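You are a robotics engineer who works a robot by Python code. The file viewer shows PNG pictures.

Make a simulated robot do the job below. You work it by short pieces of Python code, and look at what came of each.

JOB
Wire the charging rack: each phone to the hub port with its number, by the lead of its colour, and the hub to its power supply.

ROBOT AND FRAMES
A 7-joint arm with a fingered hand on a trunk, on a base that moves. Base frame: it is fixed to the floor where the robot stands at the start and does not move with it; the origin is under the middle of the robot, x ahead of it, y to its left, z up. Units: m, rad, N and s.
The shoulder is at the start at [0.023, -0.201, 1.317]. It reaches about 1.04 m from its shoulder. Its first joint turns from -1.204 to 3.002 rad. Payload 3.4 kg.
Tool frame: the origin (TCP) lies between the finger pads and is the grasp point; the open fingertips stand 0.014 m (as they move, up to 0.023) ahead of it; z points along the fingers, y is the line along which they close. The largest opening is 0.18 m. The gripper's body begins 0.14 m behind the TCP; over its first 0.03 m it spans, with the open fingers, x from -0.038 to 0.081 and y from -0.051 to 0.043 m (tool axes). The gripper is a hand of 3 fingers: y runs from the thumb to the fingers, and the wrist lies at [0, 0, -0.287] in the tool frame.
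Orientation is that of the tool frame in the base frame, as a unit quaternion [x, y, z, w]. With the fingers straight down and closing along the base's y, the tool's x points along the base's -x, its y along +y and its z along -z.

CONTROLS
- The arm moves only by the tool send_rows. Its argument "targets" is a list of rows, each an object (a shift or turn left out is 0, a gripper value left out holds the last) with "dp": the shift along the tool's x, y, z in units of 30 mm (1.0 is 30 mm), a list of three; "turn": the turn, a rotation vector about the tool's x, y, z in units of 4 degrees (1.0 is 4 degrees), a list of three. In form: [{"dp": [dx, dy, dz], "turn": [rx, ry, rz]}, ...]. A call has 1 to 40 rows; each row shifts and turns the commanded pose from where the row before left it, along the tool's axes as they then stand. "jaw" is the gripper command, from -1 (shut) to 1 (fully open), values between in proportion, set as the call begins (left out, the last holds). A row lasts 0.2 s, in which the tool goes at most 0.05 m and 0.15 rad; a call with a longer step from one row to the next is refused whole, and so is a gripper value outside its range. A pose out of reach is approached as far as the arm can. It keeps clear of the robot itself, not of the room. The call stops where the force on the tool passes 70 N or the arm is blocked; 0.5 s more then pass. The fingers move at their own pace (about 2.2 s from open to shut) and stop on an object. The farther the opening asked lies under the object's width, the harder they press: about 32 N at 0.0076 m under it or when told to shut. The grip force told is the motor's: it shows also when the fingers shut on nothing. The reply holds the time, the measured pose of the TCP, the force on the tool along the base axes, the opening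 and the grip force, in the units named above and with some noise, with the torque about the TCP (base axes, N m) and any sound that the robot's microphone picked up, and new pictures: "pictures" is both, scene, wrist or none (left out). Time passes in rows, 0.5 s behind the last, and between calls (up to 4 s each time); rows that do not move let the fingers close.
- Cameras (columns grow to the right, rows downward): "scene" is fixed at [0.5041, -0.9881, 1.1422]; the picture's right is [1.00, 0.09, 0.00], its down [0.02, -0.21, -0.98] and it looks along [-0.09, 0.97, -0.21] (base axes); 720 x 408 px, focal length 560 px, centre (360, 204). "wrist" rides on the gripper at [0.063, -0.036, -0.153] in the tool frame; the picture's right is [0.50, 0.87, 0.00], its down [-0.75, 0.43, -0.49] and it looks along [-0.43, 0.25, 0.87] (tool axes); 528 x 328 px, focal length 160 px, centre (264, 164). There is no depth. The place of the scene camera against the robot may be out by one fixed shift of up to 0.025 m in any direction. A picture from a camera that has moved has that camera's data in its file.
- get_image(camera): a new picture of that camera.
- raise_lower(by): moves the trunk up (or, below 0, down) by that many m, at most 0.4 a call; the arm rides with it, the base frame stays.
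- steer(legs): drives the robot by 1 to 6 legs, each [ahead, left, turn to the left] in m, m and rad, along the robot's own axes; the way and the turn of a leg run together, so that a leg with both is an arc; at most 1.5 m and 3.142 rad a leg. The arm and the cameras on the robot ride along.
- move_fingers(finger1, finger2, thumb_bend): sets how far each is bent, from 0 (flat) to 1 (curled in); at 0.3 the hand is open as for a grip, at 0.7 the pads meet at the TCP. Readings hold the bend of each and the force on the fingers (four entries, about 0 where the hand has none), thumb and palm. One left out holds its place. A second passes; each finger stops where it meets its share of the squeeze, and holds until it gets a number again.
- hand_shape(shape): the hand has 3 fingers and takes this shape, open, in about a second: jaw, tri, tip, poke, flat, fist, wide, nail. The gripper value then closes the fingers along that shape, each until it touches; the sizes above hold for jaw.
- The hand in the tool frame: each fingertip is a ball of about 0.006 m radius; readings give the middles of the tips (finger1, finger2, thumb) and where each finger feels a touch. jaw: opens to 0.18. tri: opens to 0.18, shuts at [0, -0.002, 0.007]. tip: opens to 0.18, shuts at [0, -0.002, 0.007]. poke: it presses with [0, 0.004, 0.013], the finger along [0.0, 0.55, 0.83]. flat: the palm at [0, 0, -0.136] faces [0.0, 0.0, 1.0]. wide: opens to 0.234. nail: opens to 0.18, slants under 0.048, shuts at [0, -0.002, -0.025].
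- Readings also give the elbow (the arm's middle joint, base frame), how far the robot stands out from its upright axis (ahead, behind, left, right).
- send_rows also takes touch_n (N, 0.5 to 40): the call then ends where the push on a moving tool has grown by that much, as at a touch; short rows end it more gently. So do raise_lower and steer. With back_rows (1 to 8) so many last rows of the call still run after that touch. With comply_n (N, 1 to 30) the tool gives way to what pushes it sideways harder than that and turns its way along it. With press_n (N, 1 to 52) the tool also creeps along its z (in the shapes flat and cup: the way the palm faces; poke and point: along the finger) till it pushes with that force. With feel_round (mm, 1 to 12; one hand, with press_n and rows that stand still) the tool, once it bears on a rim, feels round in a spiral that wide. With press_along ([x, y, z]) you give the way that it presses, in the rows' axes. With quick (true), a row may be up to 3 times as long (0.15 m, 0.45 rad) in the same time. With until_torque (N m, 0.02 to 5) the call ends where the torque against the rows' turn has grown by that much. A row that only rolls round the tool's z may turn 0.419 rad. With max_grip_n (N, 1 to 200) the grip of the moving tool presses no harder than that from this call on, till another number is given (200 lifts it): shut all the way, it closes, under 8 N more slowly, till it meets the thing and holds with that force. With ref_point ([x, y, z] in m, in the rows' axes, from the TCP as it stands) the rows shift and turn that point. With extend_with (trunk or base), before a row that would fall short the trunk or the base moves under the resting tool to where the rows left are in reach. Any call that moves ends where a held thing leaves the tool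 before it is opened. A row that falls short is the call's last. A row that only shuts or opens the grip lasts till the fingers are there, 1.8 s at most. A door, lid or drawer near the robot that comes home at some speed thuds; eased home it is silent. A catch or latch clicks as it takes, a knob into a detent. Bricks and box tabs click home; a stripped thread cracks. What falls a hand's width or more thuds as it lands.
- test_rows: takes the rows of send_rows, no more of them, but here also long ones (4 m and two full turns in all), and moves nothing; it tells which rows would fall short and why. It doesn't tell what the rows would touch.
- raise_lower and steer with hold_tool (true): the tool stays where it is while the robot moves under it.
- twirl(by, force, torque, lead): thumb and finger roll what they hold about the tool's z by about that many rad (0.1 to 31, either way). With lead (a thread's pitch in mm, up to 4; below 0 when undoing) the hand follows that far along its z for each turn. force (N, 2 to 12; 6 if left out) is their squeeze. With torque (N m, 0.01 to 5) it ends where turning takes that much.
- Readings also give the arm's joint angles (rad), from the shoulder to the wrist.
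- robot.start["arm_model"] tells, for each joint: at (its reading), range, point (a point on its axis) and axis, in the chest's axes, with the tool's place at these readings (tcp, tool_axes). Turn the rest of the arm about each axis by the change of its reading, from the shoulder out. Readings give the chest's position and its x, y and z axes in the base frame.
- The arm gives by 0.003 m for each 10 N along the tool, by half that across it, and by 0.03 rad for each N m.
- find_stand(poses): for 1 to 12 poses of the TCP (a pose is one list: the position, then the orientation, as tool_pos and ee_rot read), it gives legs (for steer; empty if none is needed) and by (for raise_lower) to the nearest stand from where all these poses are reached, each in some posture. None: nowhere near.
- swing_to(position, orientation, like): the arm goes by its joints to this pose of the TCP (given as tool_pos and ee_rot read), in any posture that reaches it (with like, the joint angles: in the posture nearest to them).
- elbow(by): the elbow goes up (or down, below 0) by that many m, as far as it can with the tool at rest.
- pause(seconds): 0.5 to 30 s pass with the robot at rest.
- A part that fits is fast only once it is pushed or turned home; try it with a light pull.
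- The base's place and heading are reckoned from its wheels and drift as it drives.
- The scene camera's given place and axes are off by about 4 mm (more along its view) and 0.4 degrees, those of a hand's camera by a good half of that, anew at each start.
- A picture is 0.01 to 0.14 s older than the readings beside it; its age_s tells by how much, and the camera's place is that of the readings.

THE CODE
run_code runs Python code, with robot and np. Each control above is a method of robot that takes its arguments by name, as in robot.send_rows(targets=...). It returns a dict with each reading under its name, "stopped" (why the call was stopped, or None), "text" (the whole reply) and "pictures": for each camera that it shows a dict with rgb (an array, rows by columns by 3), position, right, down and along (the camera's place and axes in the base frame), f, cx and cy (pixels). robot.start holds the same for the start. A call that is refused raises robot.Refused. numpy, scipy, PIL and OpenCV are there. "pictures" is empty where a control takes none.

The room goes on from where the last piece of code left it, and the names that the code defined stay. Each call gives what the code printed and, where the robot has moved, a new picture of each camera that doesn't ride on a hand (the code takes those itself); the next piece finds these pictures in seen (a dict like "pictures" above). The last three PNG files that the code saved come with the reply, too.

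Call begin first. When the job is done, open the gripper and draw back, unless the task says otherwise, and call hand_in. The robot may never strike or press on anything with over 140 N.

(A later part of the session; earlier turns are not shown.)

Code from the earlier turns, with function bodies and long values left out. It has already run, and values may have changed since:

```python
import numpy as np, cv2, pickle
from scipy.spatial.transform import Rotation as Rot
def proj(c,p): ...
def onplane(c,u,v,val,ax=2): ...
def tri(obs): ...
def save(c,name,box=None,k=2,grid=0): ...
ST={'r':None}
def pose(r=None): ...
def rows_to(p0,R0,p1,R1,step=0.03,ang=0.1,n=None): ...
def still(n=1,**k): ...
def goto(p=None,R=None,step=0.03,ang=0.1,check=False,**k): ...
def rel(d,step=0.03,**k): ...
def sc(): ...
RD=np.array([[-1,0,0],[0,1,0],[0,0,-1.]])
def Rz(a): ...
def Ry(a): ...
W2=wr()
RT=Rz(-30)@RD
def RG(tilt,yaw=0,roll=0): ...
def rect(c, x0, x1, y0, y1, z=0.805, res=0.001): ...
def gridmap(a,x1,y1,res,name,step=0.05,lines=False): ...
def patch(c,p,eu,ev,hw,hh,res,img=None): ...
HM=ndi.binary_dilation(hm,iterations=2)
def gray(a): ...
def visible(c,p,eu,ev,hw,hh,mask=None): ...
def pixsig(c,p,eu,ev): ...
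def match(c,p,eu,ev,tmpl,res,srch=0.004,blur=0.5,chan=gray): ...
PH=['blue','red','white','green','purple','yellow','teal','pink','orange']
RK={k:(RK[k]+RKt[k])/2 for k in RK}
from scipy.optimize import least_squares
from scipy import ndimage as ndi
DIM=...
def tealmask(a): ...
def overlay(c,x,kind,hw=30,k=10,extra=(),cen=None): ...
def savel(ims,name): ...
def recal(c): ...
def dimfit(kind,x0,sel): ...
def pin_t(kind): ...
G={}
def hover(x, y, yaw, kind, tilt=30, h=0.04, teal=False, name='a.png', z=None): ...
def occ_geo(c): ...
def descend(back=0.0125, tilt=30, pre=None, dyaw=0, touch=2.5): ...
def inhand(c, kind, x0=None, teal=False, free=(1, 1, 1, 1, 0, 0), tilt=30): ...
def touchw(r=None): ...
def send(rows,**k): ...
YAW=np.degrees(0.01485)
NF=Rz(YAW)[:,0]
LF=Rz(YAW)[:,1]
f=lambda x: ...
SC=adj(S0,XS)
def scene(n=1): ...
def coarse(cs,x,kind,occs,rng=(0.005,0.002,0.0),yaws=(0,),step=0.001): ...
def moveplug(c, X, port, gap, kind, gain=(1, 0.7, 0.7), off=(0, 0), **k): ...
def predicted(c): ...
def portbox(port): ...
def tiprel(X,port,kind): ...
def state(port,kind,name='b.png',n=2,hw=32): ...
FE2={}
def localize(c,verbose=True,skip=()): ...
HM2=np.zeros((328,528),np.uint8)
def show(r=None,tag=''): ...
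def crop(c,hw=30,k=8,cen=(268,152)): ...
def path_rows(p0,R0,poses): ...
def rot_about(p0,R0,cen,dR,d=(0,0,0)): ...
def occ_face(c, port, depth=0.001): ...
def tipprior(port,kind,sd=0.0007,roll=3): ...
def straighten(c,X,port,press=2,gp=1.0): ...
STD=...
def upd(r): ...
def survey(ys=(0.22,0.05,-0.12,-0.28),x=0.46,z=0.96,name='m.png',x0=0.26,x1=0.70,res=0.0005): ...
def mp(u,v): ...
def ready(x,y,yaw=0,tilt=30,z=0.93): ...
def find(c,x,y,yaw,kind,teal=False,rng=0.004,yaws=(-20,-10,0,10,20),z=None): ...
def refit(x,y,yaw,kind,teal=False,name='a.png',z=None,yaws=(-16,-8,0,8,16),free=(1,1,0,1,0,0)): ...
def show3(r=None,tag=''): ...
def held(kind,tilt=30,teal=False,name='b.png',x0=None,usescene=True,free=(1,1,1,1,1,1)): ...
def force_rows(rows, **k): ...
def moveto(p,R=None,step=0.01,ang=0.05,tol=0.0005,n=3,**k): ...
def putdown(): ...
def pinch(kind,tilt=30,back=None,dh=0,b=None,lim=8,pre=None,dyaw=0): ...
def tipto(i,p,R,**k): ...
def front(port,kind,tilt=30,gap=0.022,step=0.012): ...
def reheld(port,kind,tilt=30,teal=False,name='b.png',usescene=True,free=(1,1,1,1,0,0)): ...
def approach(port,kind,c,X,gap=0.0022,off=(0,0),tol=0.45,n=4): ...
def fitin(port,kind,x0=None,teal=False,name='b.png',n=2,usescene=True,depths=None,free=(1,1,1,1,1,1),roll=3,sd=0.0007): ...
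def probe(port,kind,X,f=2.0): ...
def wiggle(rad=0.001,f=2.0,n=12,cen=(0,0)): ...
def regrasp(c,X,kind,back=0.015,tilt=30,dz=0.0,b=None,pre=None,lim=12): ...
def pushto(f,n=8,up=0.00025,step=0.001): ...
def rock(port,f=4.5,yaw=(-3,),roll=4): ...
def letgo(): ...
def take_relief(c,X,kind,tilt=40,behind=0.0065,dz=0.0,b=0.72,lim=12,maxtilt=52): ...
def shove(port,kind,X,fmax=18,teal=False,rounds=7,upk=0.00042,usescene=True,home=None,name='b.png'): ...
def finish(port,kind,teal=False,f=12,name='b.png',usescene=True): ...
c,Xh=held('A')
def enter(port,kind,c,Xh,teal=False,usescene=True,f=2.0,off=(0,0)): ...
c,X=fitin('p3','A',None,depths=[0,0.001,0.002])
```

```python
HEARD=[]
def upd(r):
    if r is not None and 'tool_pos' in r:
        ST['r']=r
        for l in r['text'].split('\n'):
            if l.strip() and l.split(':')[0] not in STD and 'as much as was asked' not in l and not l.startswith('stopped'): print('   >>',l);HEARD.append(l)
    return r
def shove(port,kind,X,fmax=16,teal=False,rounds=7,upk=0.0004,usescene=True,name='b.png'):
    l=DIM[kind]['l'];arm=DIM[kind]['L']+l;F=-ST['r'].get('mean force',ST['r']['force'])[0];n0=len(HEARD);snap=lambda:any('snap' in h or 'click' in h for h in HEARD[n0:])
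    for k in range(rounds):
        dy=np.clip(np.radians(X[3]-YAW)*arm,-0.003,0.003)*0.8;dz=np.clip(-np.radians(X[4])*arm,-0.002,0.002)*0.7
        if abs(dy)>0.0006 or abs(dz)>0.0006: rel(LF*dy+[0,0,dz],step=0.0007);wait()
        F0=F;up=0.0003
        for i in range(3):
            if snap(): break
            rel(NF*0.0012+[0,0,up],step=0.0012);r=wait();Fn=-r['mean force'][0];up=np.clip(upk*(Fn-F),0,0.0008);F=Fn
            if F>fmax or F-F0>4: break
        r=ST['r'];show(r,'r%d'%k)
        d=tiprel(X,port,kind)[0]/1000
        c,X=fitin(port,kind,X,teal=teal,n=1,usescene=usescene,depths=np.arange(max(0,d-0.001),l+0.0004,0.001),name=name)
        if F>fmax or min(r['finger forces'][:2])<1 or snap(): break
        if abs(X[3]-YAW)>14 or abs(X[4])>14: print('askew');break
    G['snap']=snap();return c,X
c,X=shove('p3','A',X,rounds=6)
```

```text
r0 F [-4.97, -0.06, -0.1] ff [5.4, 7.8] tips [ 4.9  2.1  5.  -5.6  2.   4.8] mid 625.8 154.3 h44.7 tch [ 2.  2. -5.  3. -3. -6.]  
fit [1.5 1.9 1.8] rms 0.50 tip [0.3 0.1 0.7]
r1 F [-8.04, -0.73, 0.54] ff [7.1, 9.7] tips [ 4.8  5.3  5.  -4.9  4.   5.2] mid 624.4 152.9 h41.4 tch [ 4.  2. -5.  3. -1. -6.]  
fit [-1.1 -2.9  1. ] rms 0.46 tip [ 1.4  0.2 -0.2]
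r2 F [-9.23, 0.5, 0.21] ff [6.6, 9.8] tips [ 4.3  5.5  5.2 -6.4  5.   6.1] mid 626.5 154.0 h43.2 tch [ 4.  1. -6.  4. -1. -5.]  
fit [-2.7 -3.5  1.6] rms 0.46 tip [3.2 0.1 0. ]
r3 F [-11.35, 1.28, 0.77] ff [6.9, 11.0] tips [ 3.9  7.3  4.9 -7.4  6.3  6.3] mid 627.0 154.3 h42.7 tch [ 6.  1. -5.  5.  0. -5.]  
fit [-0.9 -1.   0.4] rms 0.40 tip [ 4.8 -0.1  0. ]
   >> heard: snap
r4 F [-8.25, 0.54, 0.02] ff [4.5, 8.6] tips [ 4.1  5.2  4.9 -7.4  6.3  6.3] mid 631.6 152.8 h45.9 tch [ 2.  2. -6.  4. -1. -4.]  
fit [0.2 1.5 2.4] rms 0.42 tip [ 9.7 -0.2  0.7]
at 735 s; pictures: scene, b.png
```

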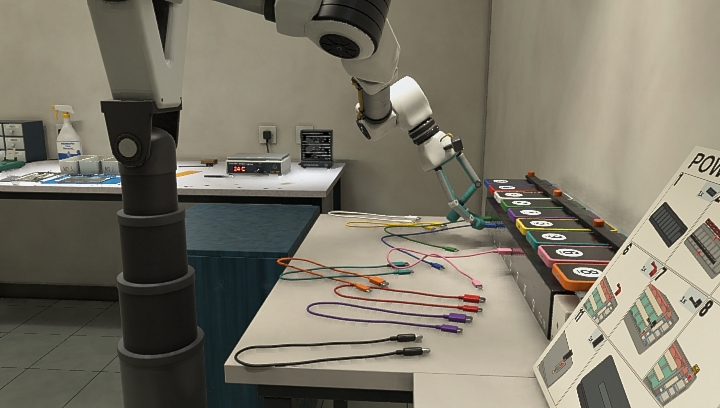

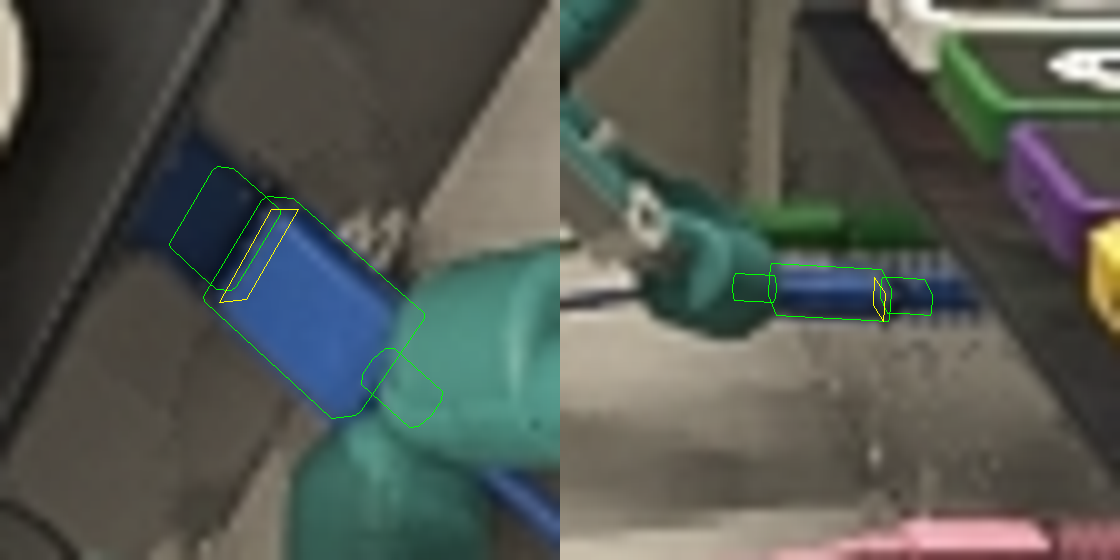

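```python
finish('p3','A',f=11,name='c.png')
goto([0.55,0.22,0.92]);goto([0.54,0.29,0.88],RG(30,-35))
X=hover(0.552,0.294,-35,'A')
pinch('A',lim=10,back=0.014)
rel([0,0,0.04],step=0.008)
goto([0.56,0.22,0.95],RG(30,-35),step=0.012);show(wait())
goto([0.58,0.035,0.93],RG(30,-15),step=0.012);show(wait())
```

```text
push3 F [-11.5, 0.46, 0.26] ff [6.7, 10.3] tips [ 3.9  7.4  4.8 -5.7  6.7  5.4] mid 630.2 152.5 h46.8 tch [ 4.  1. -6.  5.  1. -5.]  
fit [ 1.3 -1.1  0.9] rms 0.51 tip [ 8.1 -0.1  0.3]
   >> out of reach, approached as far as the arm can: row 6 (row 6: joint 2 at its end (1 is at the shoulder); short by 0.01 m and 0.07 rad)
   >> out of reach, approached as far as the arm can: row 1 (row 1: joint 2 at its end (1 is at the shoulder); short by 0.021 m and 0.07 rad)
plug [  0.5613   0.2868   0.8048 -37.1876   0.       0.    ] rms 0.43 mid [0.5523 0.2937 0.8048] joints [1.182, -0.407, -1.784, 1.152, 0.777, -1.662, -1.033]
   >> out of reach, approached as far as the arm can: row 1 (row 1: joint 2 at its end (1 is at the shoulder); short by 0.008 m and 0.017 rad)
   >> out of reach, approached as far as the arm can: row 2 (row 2: joint 2 at its end (1 is at the shoulder); short by 0.004 m and 0.017 rad)
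   >> out of reach, approached as far as the arm can: row 2 (row 2: joint 2 at its end (1 is at the shoulder); short by 0.003 m and 0.0 rad)
   >> out of reach, approached as far as the arm can: row 1 (row 1: joint 2 at its end (1 is at the shoulder); short by 0.004 m and 0.0 rad)
err [ -9.2 -25.2  61.6]
pre F [-0.31, 0.06, -0.47] ff [0.1, 0.1] tips [ 15.3   8.6   7.  -15.8   8.8   7.3] mid 538.8 271.0 h71.2 tch [nan nan nan nan nan nan]  
closed F [0.13, 0.14, -0.48] ff [0.1, 0.0] tips [ 7.7  4.2  7.7 -7.7  3.6  7.7] mid 542.6 268.6 h73.2 tch [nan nan nan nan nan nan]  
 F [0.22, 0.37, -0.13] ff [0.1, 0.1] tips [ 7.7  4.2  7.7 -7.7  3.6  7.7] mid 561.0 218.8 h141.3 tch [nan nan nan nan nan nan]  
 F [-0.03, -0.11, -0.5] ff [0.0, 0.0] tips [ 7.7  4.2  7.7 -7.7  3.6  7.7] mid 579.5 35.5 h119.2 tch [nan nan nan nan nan nan]
at 763 s; pictures: scene, c.png, a.png
```

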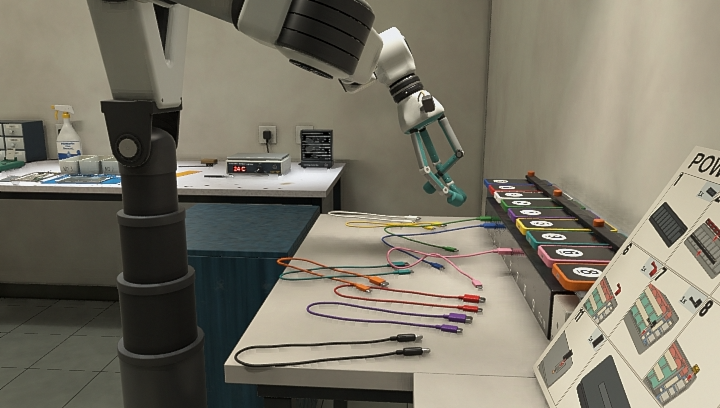

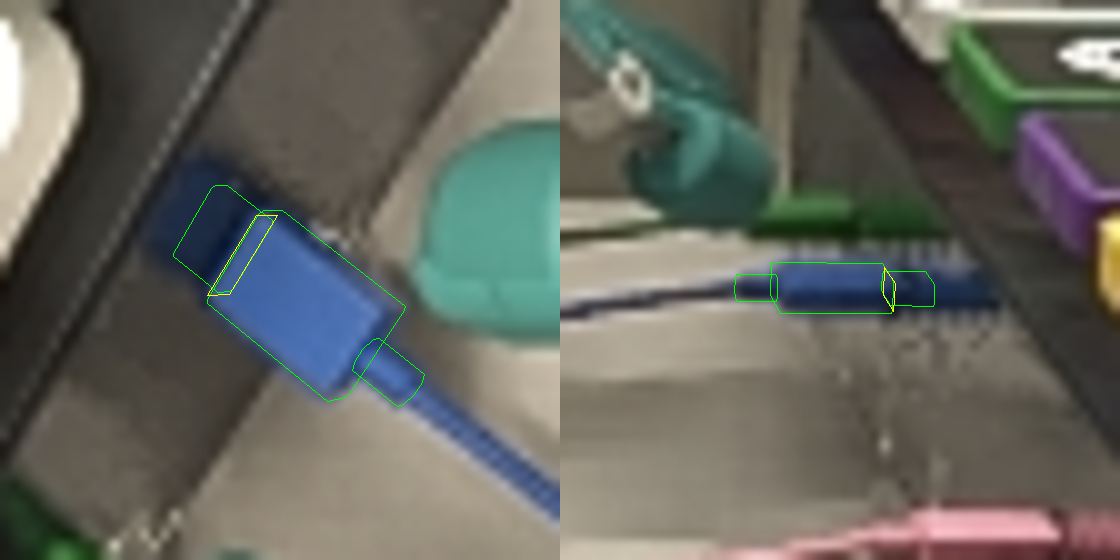

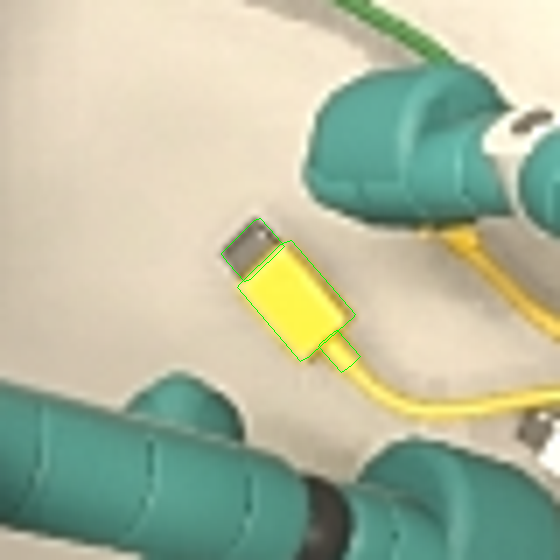

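```python
fing(0.6)
def q(R): return Rot.from_matrix(R).as_quat().tolist()
def reach(p,R):
    p0,R0=pose();t=robot.test_rows(targets=rows_to(p0,R0,np.array(p,float),R,n=12));return t['text'].split('fingertips at')[0].strip()
tests={'yel30':([0.552,0.294,0.82],RG(30,-37)),'yel15':([0.552,0.294,0.82],RG(15,-37)),'yel0':([0.552,0.294,0.82],RG(0,-37)),'wh30':([0.497,0.347,0.82],RG(30,-17)),'wh0':([0.497,0.347,0.82],RG(0,-17)),'p1_30':([0.645,0.273,0.85],RG(30,0)),'p1_55':([0.625,0.273,0.84],RG(55,0)),'blue30':([0.645,0.322,0.91],RG(30,0)),'blue55':([0.63,0.322,0.89],RG(55,0))}
for k,(p,R) in tests.items(): print(k,reach(p,R))
print(robot.find_stand(poses=[list(p)+q(R) for k,(p,R) in tests.items() if k in('yel30','wh30','p1_30','p1_55','blue30','blue55')])['text'])
W2c=recal(W2);print(tri([(SC,297,256),(W2c,406,74)]),onplane(W2c,342,53,0.0))
```

```text
yel30 would fall short: row 10, 11, 12 (row 10: joint 2 at its end (1 is at the shoulder); short by 0.006 m and 0.0 rad; no clear posture reaches the last pose from here; it does with the base 0.071 m ahead and 0.071 to the left; it does with the tool turned by [0.244, 0.052, 0.087] rad about the base axes; with extend_with the robot looks for a place from which the rows are in reach)
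yel15 would fall short: row 11, 12 (row 11: joint 2 at its end (1 is at the shoulder); short by 0.011 m and 0.017 rad; the last pose is in reach with the trunk moved by -0.2 m; with extend_with the robot looks for a place from which the rows are in reach)
yel0 would fall short: row 12 (row 12: joint 2 at its end (1 is at the shoulder); short by 0.022 m and 0.052 rad; the last pose is in reach with the trunk moved by -0.2 m; with extend_with the robot looks for a place from which the rows are in reach)
wh30 would fall short: row 11, 12 (row 11: joint 2 at its end (1 is at the shoulder); short by 0.025 m and 0.0 rad; no clear posture reaches the last pose from here; it does with the base 0.071 m ahead and 0.071 to the left; it does with the tool turned by [0.209, 0.14, 0.087] rad about the base axes; with extend_with the robot looks for a place from which the rows are in reach)
wh0 would fall short: row 11, 12 (row 11: joint 2 at its end (1 is at the shoulder); short by 0.017 m and 0.017 rad; the last pose is in reach with the trunk moved by -0.35 m; with extend_with the robot looks for a place from which the rows are in reach)
p1_30 every row is in reach
p1_55 every row is in reach
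blue30 would fall short: row 12 (row 12: joint 2 at its end (1 is at the shoulder); short by 0.013 m and 0.017 rad; the last pose is in reach with the trunk moved by -0.15 m; with extend_with the robot looks for a place from which the rows are in reach)
blue55 every row is in reach
legs: [[0.075, 0.075, 0.0]]
by: -0.2
(array([0.1888, 0.3792, 0.691 ]), [array([-4.4, -1.3]), array([-3.9,  4. ])]) [0.0394 0.3881 0.    ]
at 764 s; pictures: scene
```

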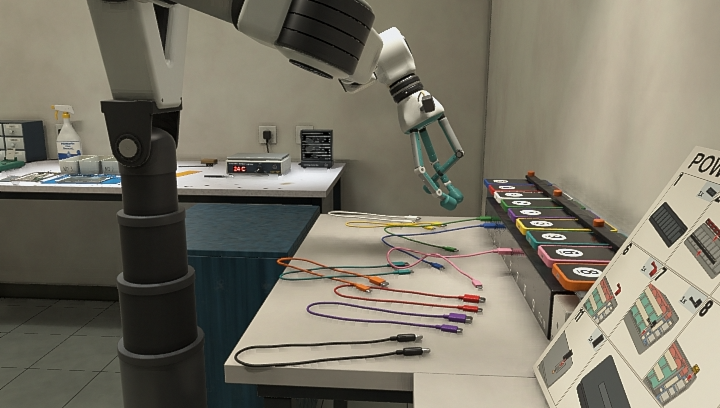

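```python
goto([0.48,0.1,1.0],RG(10,0));fing(0.45);
goto([0.36,0.22,1.05],Ry(25)@Rz(-30)@RD,check=True);still(1);c=look(2);save(np.rot90(c['rgb'],2).copy(),'a.png',k=2.5)
gridmap(rect(c,-0.4,0.45,-0.45,0.6,z=0.08,res=0.001),0.45,0.6,0.001,'m.png',step=0.1)
```

```text
every row is in reach
fingertips at the last pose, as now bent (base frame): [[0.328, 0.275, 1.055], [0.411, 0.222, 1.017], [0.399, 0.267, 1.073]]
at 773 s; pictures: scene, a.png, m.png
```

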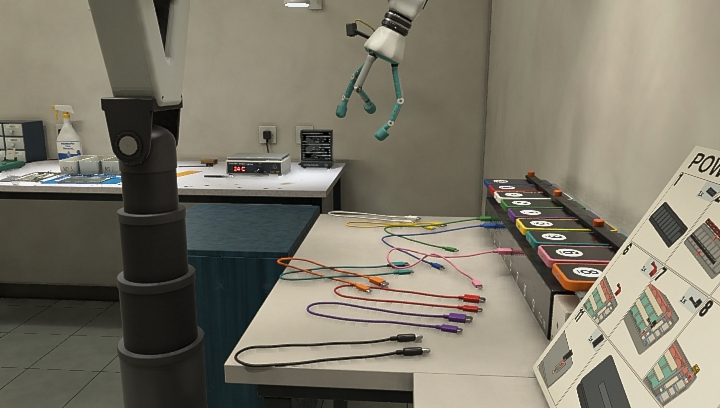

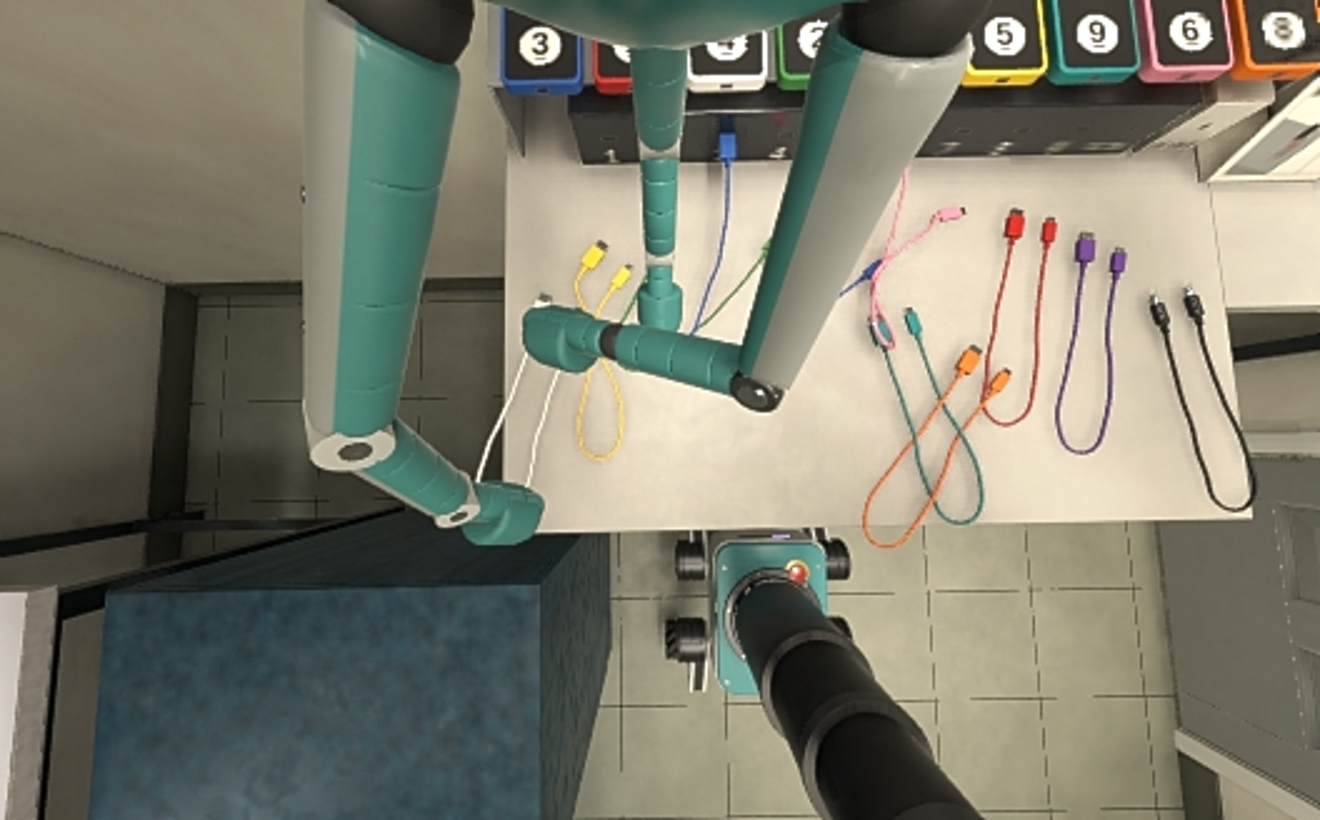

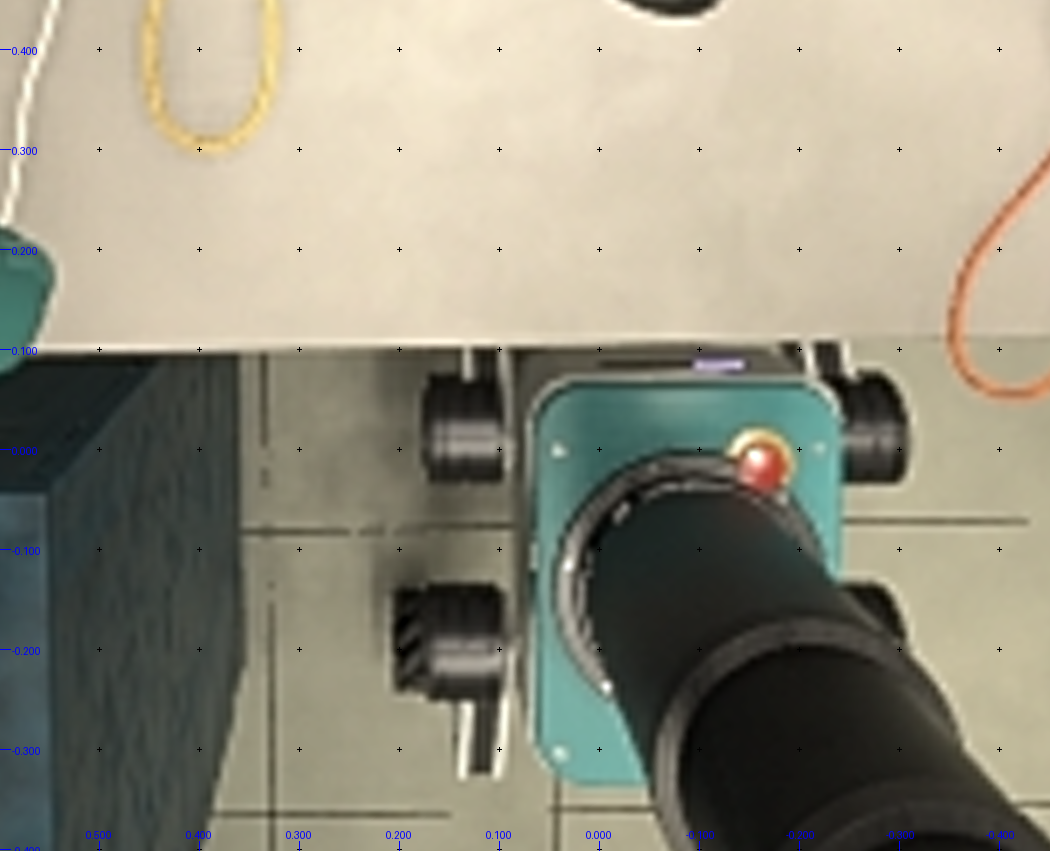

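```python
fing(0.55,0.55);upd(robot.hand_shape(shape='tip'))
goto([0.50,-0.08,1.03],Ry(-20)@Rz(-30)@RD)
r=upd(robot.steer(legs=[[0.0,0.03,0.25]]));print(r['stopped'],r['robot x, y, heading'],r['tool_pos'],r['stands out'])
RC=[]
for x,y,z,R in [(0.60,0.20,0.95,Ry(-45)@RT),(0.60,0.10,0.94,RG(35)),(0.60,-0.03,0.95,Ry(-45)@RT),(0.60,-0.13,0.94,RG(35)),(0.60,-0.22,0.95,Ry(-45)@RT),(0.56,-0.05,0.96,Ry(-10)@RT)]:
    goto([x,y,z],R);still(2);RC.append(look(2));print(ST['r']['joint angles'],ST['r']['elbow'])
savel([overlay(c,np.r_[RK['p5']-NF*0.0006,YAW,0,0],'A',hw=90,k=3,extra=[portbox(k) for k in PH+['p%d'%i for i in range(1,10)]]) for c in (RC[0],RC[2],RC[4])],'a.png')
```

```text
None [-0.0036, 0.0333, 0.252] [0.4999, 0.0767, 1.028] [0.601, 0.288, 0.26, 0.513]
[1.513, 0.271, -2.037, 1.934, 0.611, -1.543, 1.105] [0.4533, -0.1374, 1.2704]
[1.738, 0.489, -2.227, 2.11, 0.77, -1.279, -0.993] [0.4507, -0.2266, 1.3446]
[1.171, 0.934, -1.785, 2.286, 0.232, -1.499, 0.768] [0.3633, -0.3818, 1.2068]
[1.534, 1.182, -2.126, 2.311, 0.463, -1.189, -1.393] [0.3199, -0.4519, 1.2952]
[1.166, 1.461, -1.862, 2.325, 0.113, -1.038, 0.654] [0.224, -0.5121, 1.2831]
[1.52, 0.96, -1.742, 2.182, 1.241, -1.407, 0.466] [0.382, -0.3881, 1.2937]
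at 808 s; pictures: scene, a.png
```

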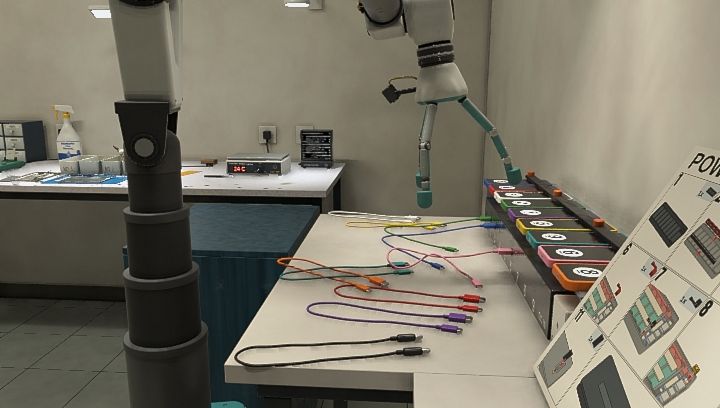

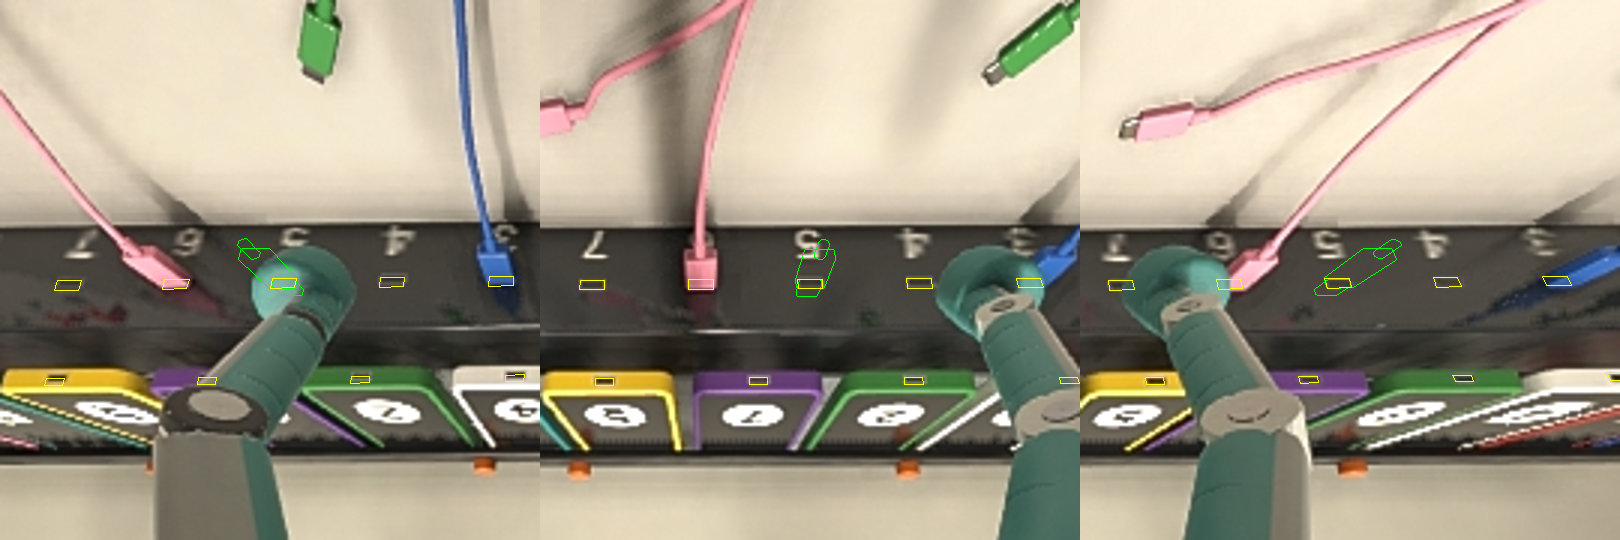

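```python
def circ(c,p,occ=None):
    th=np.linspace(0,2*np.pi,60,endpoint=False);rs=np.arange(0.0135,0.0226,0.00025)
    E=np.stack([np.cos(th),np.sin(th),0*th],-1);P=p+E[:,None]*rs[None,:,None]
    if ((p-c['position'])@c['along'])<0.03: return None
    uv=proj(c,P).astype(np.float32);g=c['rgb'].min(2).astype(np.float32);mx=c['rgb'].max(2).astype(np.float32)
    I=cv2.remap(g,uv[...,0],uv[...,1],cv2.INTER_LINEAR);Mx=cv2.remap(mx,uv[...,0],uv[...,1],cv2.INTER_LINEAR)
    ok=((uv[...,0]>1)&(uv[...,0]<526)&(uv[...,1]>1)&(uv[...,1]<326)).all(1)
    tm=cv2.remap(tealmask(c['rgb']).astype(np.float32),uv[...,0],uv[...,1],cv2.INTER_LINEAR).max(1)
    pts=[]
    for i in range(len(th)):
        hi=np.percentile(I[i,:12],80);lo=np.median(Mx[i,-6:])
        if not ok[i] or hi<170 or lo>0.55*hi or tm[i]>0.3: continue
        lo=np.median(I[i,-6:]);t=(hi+lo)/2;j=np.nonzero(I[i]>t)[0].max()
        if j>=len(rs)-2: continue
        r=rs[j]+0.00025*(I[i,j]-t)/(I[i,j]-I[i,j+1]);pts.append(E[i,:2]*r)
    if len(pts)<36: return None
    pts=np.array(pts);f=lambda x:np.r_[(np.linalg.norm(pts-x[:2],axis=1)-x[2])/0.0003,(x[2]-0.018)/0.0003]
    s=least_squares(f,[0,0,0.018],loss='cauchy',x_scale=1e-3)
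    if np.median(abs(s.fun))>1.2: return None
    return p+[s.x[0],s.x[1],0],s.x[2],len(pts)
def marks(c,occ,plugged=()):
    ob=[]
    for k,(p,eu,ev,t,res) in FE2.items():
        if ((p-c['position'])@c['along'])<0.03: continue
        su,sv=pixsig(c,p,eu,ev);dig=k[0]=='d' and k[1]!='c'
        if k[0]=='c':
            if max(su,sv)>0.0028: continue
            m=circ(c,p)
            if m: ob.append((k,p,proj(c,m[0])))
            continue
        if k in plugged or max(su,sv)>(0.003 if dig else 0.0022) or not visible(c,p,eu,ev,t.shape[1]*res/2,t.shape[0]*res/2,occ): continue
        m=match(c,p,eu,ev,t,res,srch=0.003,blur=0.3 if dig else 0.5,chan=gray)
        if m and m[1]>0.75: ob.append((k,p,proj(c,m[0])))
    return ob
PLUGGED={'p6','p2','p3'}
OB=[marks(c,HM,PLUGGED) for c in RC];print([len(o) for o in OB])
cen=np.array([0.665,0,0])
def Tw(P,x): return (np.array(P)-cen)@Rz(np.degrees(x[3])).T+cen+x[:3]
def f(x):
    out=[]
    for j,(c,ob) in enumerate(zip(RC,OB)):
        d=x[4+6*j:10+6*j];cc=mkcam(c['p']+d[:3],Rot.from_rotvec(d[3:]).as_matrix()@c['R'],None)
        out+=[((proj(cc,Tw([o[1] for o in ob],x))-np.array([o[2] for o in ob]))/0.2).ravel(),d[:3]/0.0004,d[3:]/0.0008]
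    return np.concatenate(out)
sol=least_squares(f,np.zeros(4+6*len(RC)),loss='soft_l1',x_scale=1e-3);xw=sol.x[:4];print(xw,np.median(abs(sol.fun)),sol.x[4:].reshape(-1,6)*1000)
print([ (k,round(circ(RC[1],RK[k])[1],4)) for k in RK if k[0]=='c' and circ(RC[1],RK[k])])
```

```text
[12, 4, 14, 5, 13, 0]
Traceback (most recent call last):
  File "code87", line 46, in <module>
    sol=least_squares(f,np.zeros(4+6*len(RC)),loss='soft_l1',x_scale=1e-3);xw=sol.x[:4];print(xw,np.median(abs(sol.fun)),sol.x[4:].reshape(-1,6)*1000)
  File "code87", line 44, in f
    out+=[((proj(cc,Tw([o[1] for o in ob],x))-np.array([o[2] for o in ob]))/0.2).ravel(),d[:3]/0.0004,d[3:]/0.0008]
                    ~~^^^^^^^^^^^^^^^^^^^^^^
  File "code87", line 39, in Tw
    def Tw(P,x): return (np.array(P)-cen)@Rz(np.degrees(x[3])).T+cen+x[:3]
                         ~~~~~~~~~~~^~~~
ValueError: operands could not be broadcast together with shapes (0,) (3,)
at 808 s; pictures: none, as the robot has not moved
```

```python
print([[o[0] for o in ob] for ob in OB])
ims=[]
for c in (RC[1],RC[3],RC[5]):
    ims.append(np.hstack([patch(c,RK['c'+k],[0,-1,0],[-1,0,0],0.026,0.026,0.0003)[0] for k in PH]))
save(np.vstack(ims),'a.png',k=1)
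print([pixsig(RC[5],RK['c'+k],[0,-1,0],[-1,0,0]) for k in PH])
```

```text
[['p1', 'p4', 'p7', 'white', 'yellow', 'teal', 'd1', 'd4', 'd6', 'd7', 'd8', 'd9'], ['cred', 'cwhite', 'cgreen', 'cpurple'], ['p1', 'p5', 'p7', 'blue', 'red', 'yellow', 'orange', 'dcout', 'dcin', 'd1', 'd2', 'd5', 'd7', 'd8'], ['cpurple', 'cyellow', 'cteal', 'pink', 'cpink'], ['p5', 'p8', 'p9', 'white', 'pink', 'orange', 'dcout', 'dcin', 'd3', 'd4', 'd5', 'd8', 'd9'], []]
[array([0.0029, 0.0029]), array([0.0026, 0.0029]), array([0.0023, 0.0029]), array([0.0021, 0.0029]), array([0.0019, 0.003 ]), array([0.0019, 0.003 ]), array([0.002, 0.003]), array([0.0022, 0.003 ]), array([0.0025, 0.003 ])]
at 808 s; pictures: a.png
```

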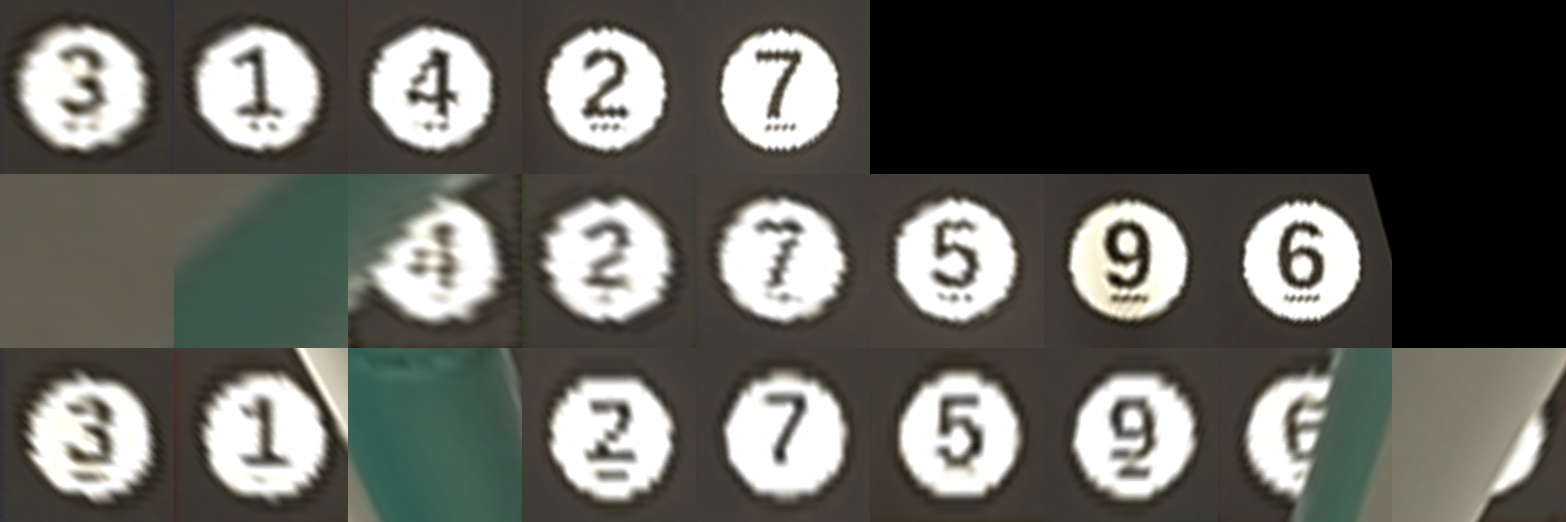

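```python
RC=RC[:5];OB=OB[:5]
sol=least_squares(f,np.zeros(4+6*len(RC)),loss='soft_l1',x_scale=1e-3);xw=sol.x[:4];print(xw,np.median(abs(sol.fun)),(sol.x[4:].reshape(-1,6)*1000).round(1))
xw[2]=0
RK={k:Tw(v,xw) for k,v in RK.items()};Rw=Rz(np.degrees(xw[3]))
YAW+=np.degrees(xw[3]);NF=Rz(YAW)[:,0];LF=Rz(YAW)[:,1]
FE2={k:(Tw(p,xw),Rw@eu,Rw@ev,t,res) for k,(p,eu,ev,t,res) in FE2.items()}
SC=dict(SC);SC.update(position=Tw(SC['position'],xw),right=Rw@SC['right'],down=Rw@SC['down'],along=Rw@SC['along'])
def localize(c,verbose=False):
    ob=marks(c,ndi.binary_dilation(HM2,iterations=2),PLUGGED)
    if not ob: print('no marks');return c
    P=np.array([o[1] for o in ob]);uv=np.array([o[2] for o in ob])
    def mk(x): 
        d=dict(c);d.update(mkcam(c['p']+x[:3],Rot.from_rotvec(x[3:]).as_matrix()@c['R'],c['rgb']));return d
    f=lambda x:np.r_[((proj(mk(x),P)-uv)/0.2).ravel(),x[:3]/0.0005,x[3:]/0.001]
    x=least_squares(f,np.zeros(6),loss='soft_l1',x_scale=1e-3).x
    if verbose: print('loc',(x*1000).round(2),{o[0]:(e.round(1).tolist()) for o,e in zip(ob,proj(mk(x),P)-uv)})
    return mk(x)
class Short(Exception): pass
def send(rows,**k):
    r=upd(robot.send_rows(targets=rows,**k))
    if r['stopped'] and 'as much as was asked' not in r['stopped']: print('!!',r['stopped'])
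    if 'out of reach' in r['text']: raise Short(r['text'][-300:])
    return r
for k,(p,R) in tests.items(): print(k,reach(p,R)[:200])
for k,(p,R) in {'dcout55':([0.63,-0.333,0.84],RG(55,0)),'blk':([0.5,-0.348,0.82],RG(30,12)),'or30':([0.655,-0.317,0.91],RG(30,0))}.items(): print(k,reach(p,R)[:200])
```

```text
[-0.0002  0.0005 -0.0003  0.0009] 0.2728748571761841 [[-0.2  0.1  1.6 -0.5 -0.2 -0.2]
 [ 0.2 -0.3 -0.1 -0.3  0.   0.1]
 [ 0.4  0.3  0.   0.3 -0.  -0.3]
 [-0.4 -0.2 -0.  -0.2  0.   0.2]
 [ 0.   0.1 -0.5 -0.5  0.1  0.2]]
yel30 every row is in reach
yel15 every row is in reach
yel0 every row is in reach
wh30 every row is in reach
wh0 every row is in reach
p1_30 every row is in reach
p1_55 every row is in reach
blue30 every row is in reach
blue55 every row is in reach
dcout55 every row is in reach
blk every row is in reach
or30 every row is in reach
at 808 s; pictures: scene
```

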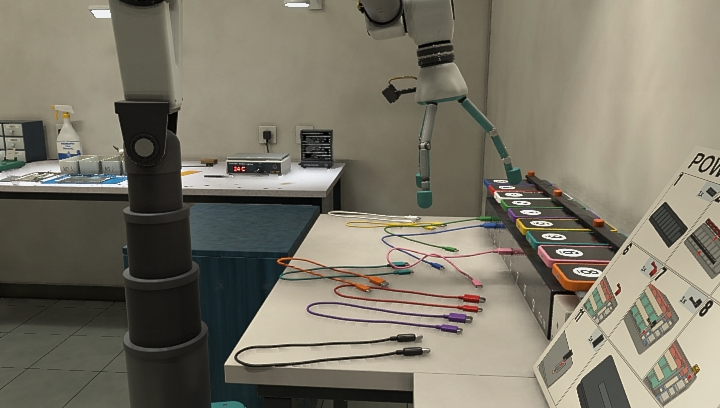

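```python
def holding():
    r=ST['r'];ok=min(r['finger forces'][:2])>1.5
    if not ok: raise Exception('not holding')
ready(0.54,0.26,-35,30,z=0.93)
X=hover(0.552,0.294,-37,'A')
pinch('A',lim=10,back=0.014);holding()
rel([0,0,0.04],step=0.008)
goto([0.56,0.22,0.95],RG(30,-35),step=0.012);show(wait());holding()
goto([0.58,0.035,0.93],RG(30,-15),step=0.012);show(wait());holding()
save(sc(),'b.png',box=(280,130,580,330),k=4)
```

```text
plug [  0.5604   0.2874   0.8048 -36.4641   0.       0.    ] rms 0.42 mid [0.5513 0.2941 0.8048] joints [1.379, -0.23, -2.04, 1.166, 1.182, -1.501, -0.696]
err [-0.4  0.  -0.2]
pre F [-0.16, -0.42, -0.23] ff [0.0, 0.1] tips [ 15.5   8.9   6.5 -16.4   9.1   6.3] mid 546.7 298.0 h11.1 tch [nan nan nan nan nan nan]  
closed F [-0.33, -0.04, 2.98] ff [6.1, 6.5] tips [  9.6   5.3   7.7 -10.4   5.2   7.1] mid 550.2 295.9 h13.1 tch [ 2.  0. -7. -1. -3. -7.]  
 F [0.24, -0.3, -0.32] ff [5.9, 6.1] tips [  9.5   6.5   8.6 -10.1   5.8   9. ] mid 556.9 219.9 h138.9 tch [ 1.  1. -8. -1. -2. -8.]  
 F [-0.07, -0.3, -0.08] ff [5.9, 5.7] tips [  9.1   8.7   8.7 -10.4   4.9   9. ] mid 578.7 36.7 h116.8 tch [ 1.  2. -8.  0. -3. -8.]
at 835 s; pictures: scene, a.png, b.png
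```

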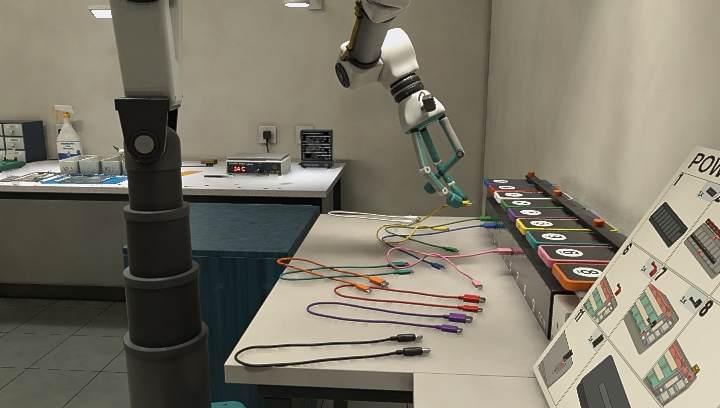

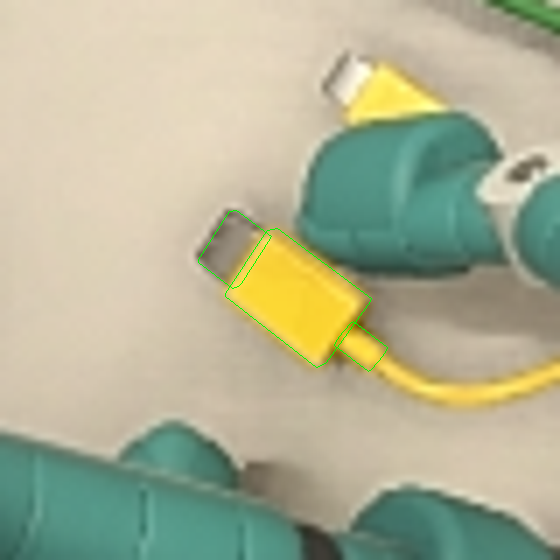

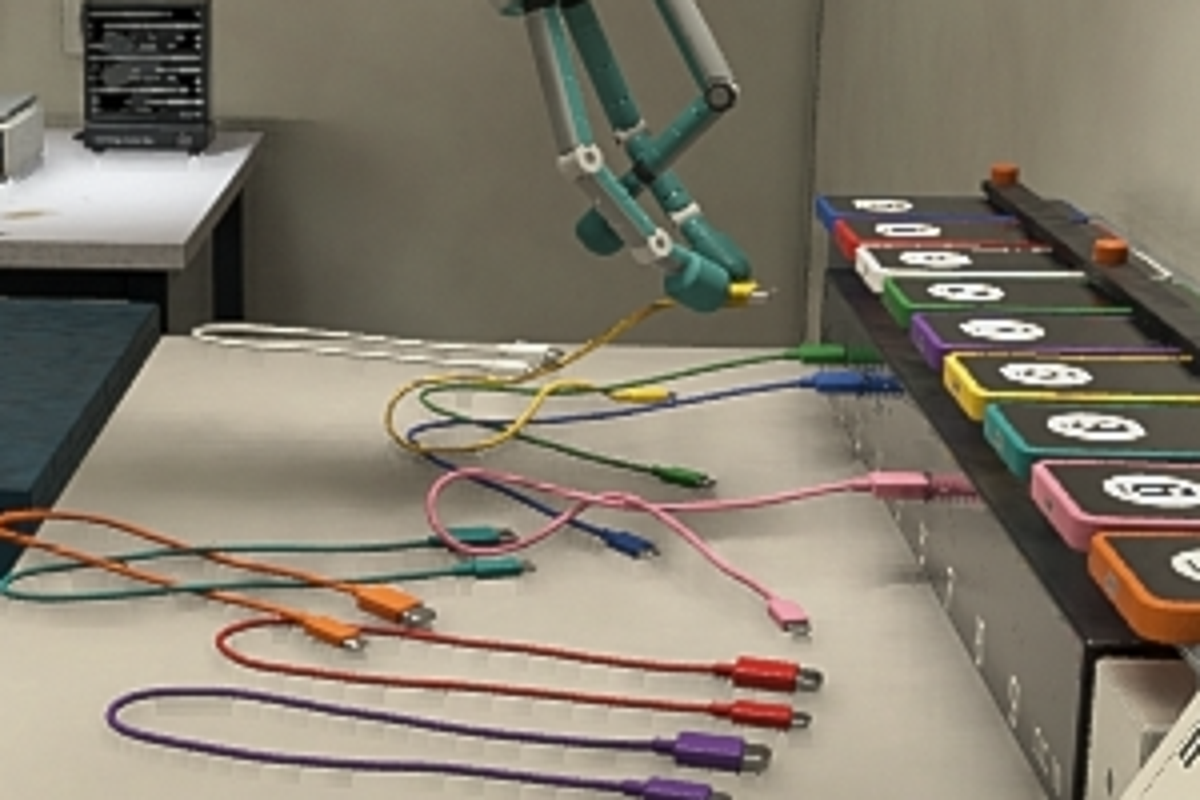

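```python
ims=[]
goto([0.52,0.12,1.10],RG(30,-15),step=0.012);holding();ims.append(sc()['rgb'][0:300,300:540].copy())
goto([0.48,0.12,1.22],RG(30,-15),step=0.012);holding();ims.append(sc()['rgb'][0:300,300:540].copy())
goto([0.46,0.12,1.29],RG(30,-15),step=0.012);show(wait(2));holding();ims.append(sc()['rgb'][0:300,300:540].copy())
save(np.hstack(ims),'a.png',k=2.4);save(look(),'b.png',k=2)
```

```text
F [-0.18, 0.12, -0.2] ff [6.1, 5.5] tips [ 9.4 11.2  9.2 -8.8  3.   7.9] mid 458.3 120.0 h477.2 tch [ 2.  2. -7.  0. -2. -7.]
at 848 s; pictures: scene, a.png, b.png
```

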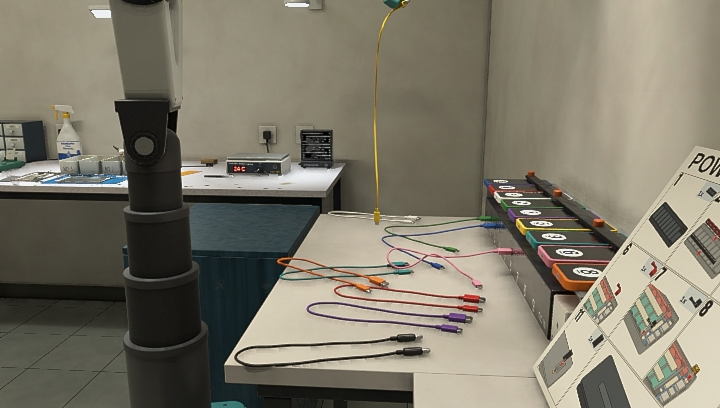

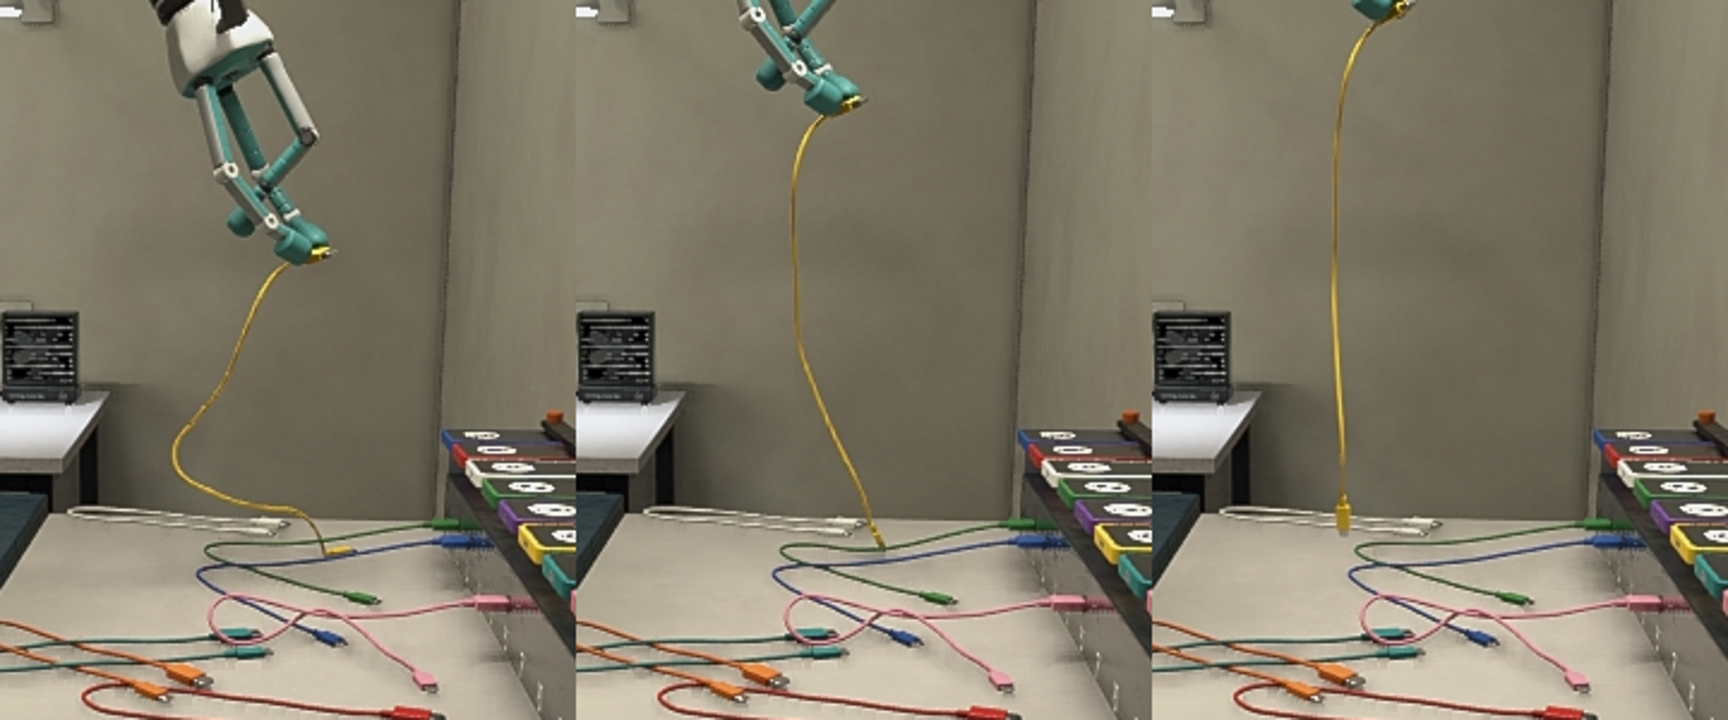

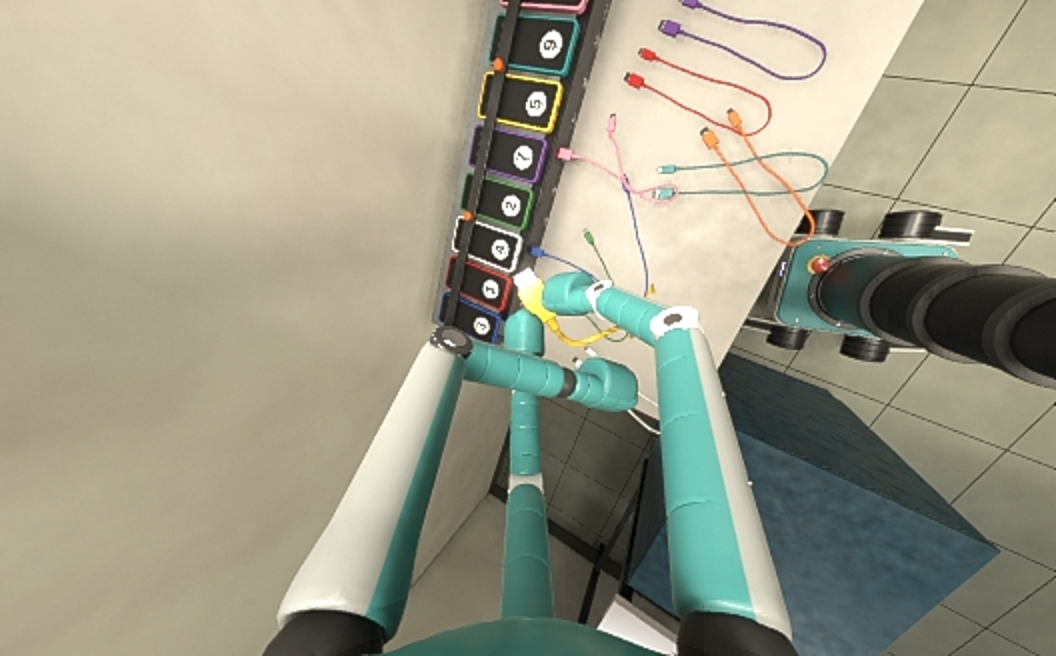

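```python
R=RG(10,-5)
print(reach([0.37,0.17,1.27],R))
ims=[]
goto([0.37,0.17,1.285],R,step=0.01,ang=0.04);wait(1.5);holding();ims.append(sc()['rgb'][0:300,260:520].copy())
goto([0.37,0.15,1.235],R,step=0.008);goto([0.37,0.05,1.16],R,step=0.01);holding();ims.append(sc()['rgb'][0:300,260:520].copy())
goto([0.42,0.03,1.03],R,step=0.01);goto([0.55,0.04,0.90],RG(10,0),step=0.01);show(wait());ims.append(sc()['rgb'][0:300,260:520].copy())
save(np.hstack(ims),'a.png',k=2.2);save(look(),'b.png',k=2)
```

```text
every row is in reach
   >> out of reach, approached as far as the arm can: row 10 (row 10: joint 3, 4 at its end (1 is at the shoulder); short by 0.011 m and 0.0 rad)
Traceback (most recent call last):
  File "code92", line 7, in <module>
    goto([0.42,0.03,1.03],R,step=0.01);goto([0.55,0.04,0.90],RG(10,0),step=0.01);show(wait());ims.append(sc()['rgb'][0:300,260:520].copy())
    ~~~~^^^^^^^^^^^^^^^^^^^^^^^^^^^^^^
  File "code89", line 23, in send
    if 'out of reach' in r['text']: raise Short(r['text'][-300:])
                                    ^^^^^^^^^^^^^^^^^^^^^^^^^^^^^
Short: about the tool's z of: [4.189, -1.745]
trunk travel left (down, up): [-0.424, 0.119]
robot x, y, heading: [-0.0027, 0.0273, 0.25]
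stands out: [0.426, 0.288, 0.26, 0.319]
chest position: [0.0032, 0.0265, 1.3183]
chest axes: [[0.9685, 0.2489, -0.0109], [-0.2488, 0.9685, 0.0028], [0.0112, 0.0, 0.9999]]
at 864 s; pictures: scene
```

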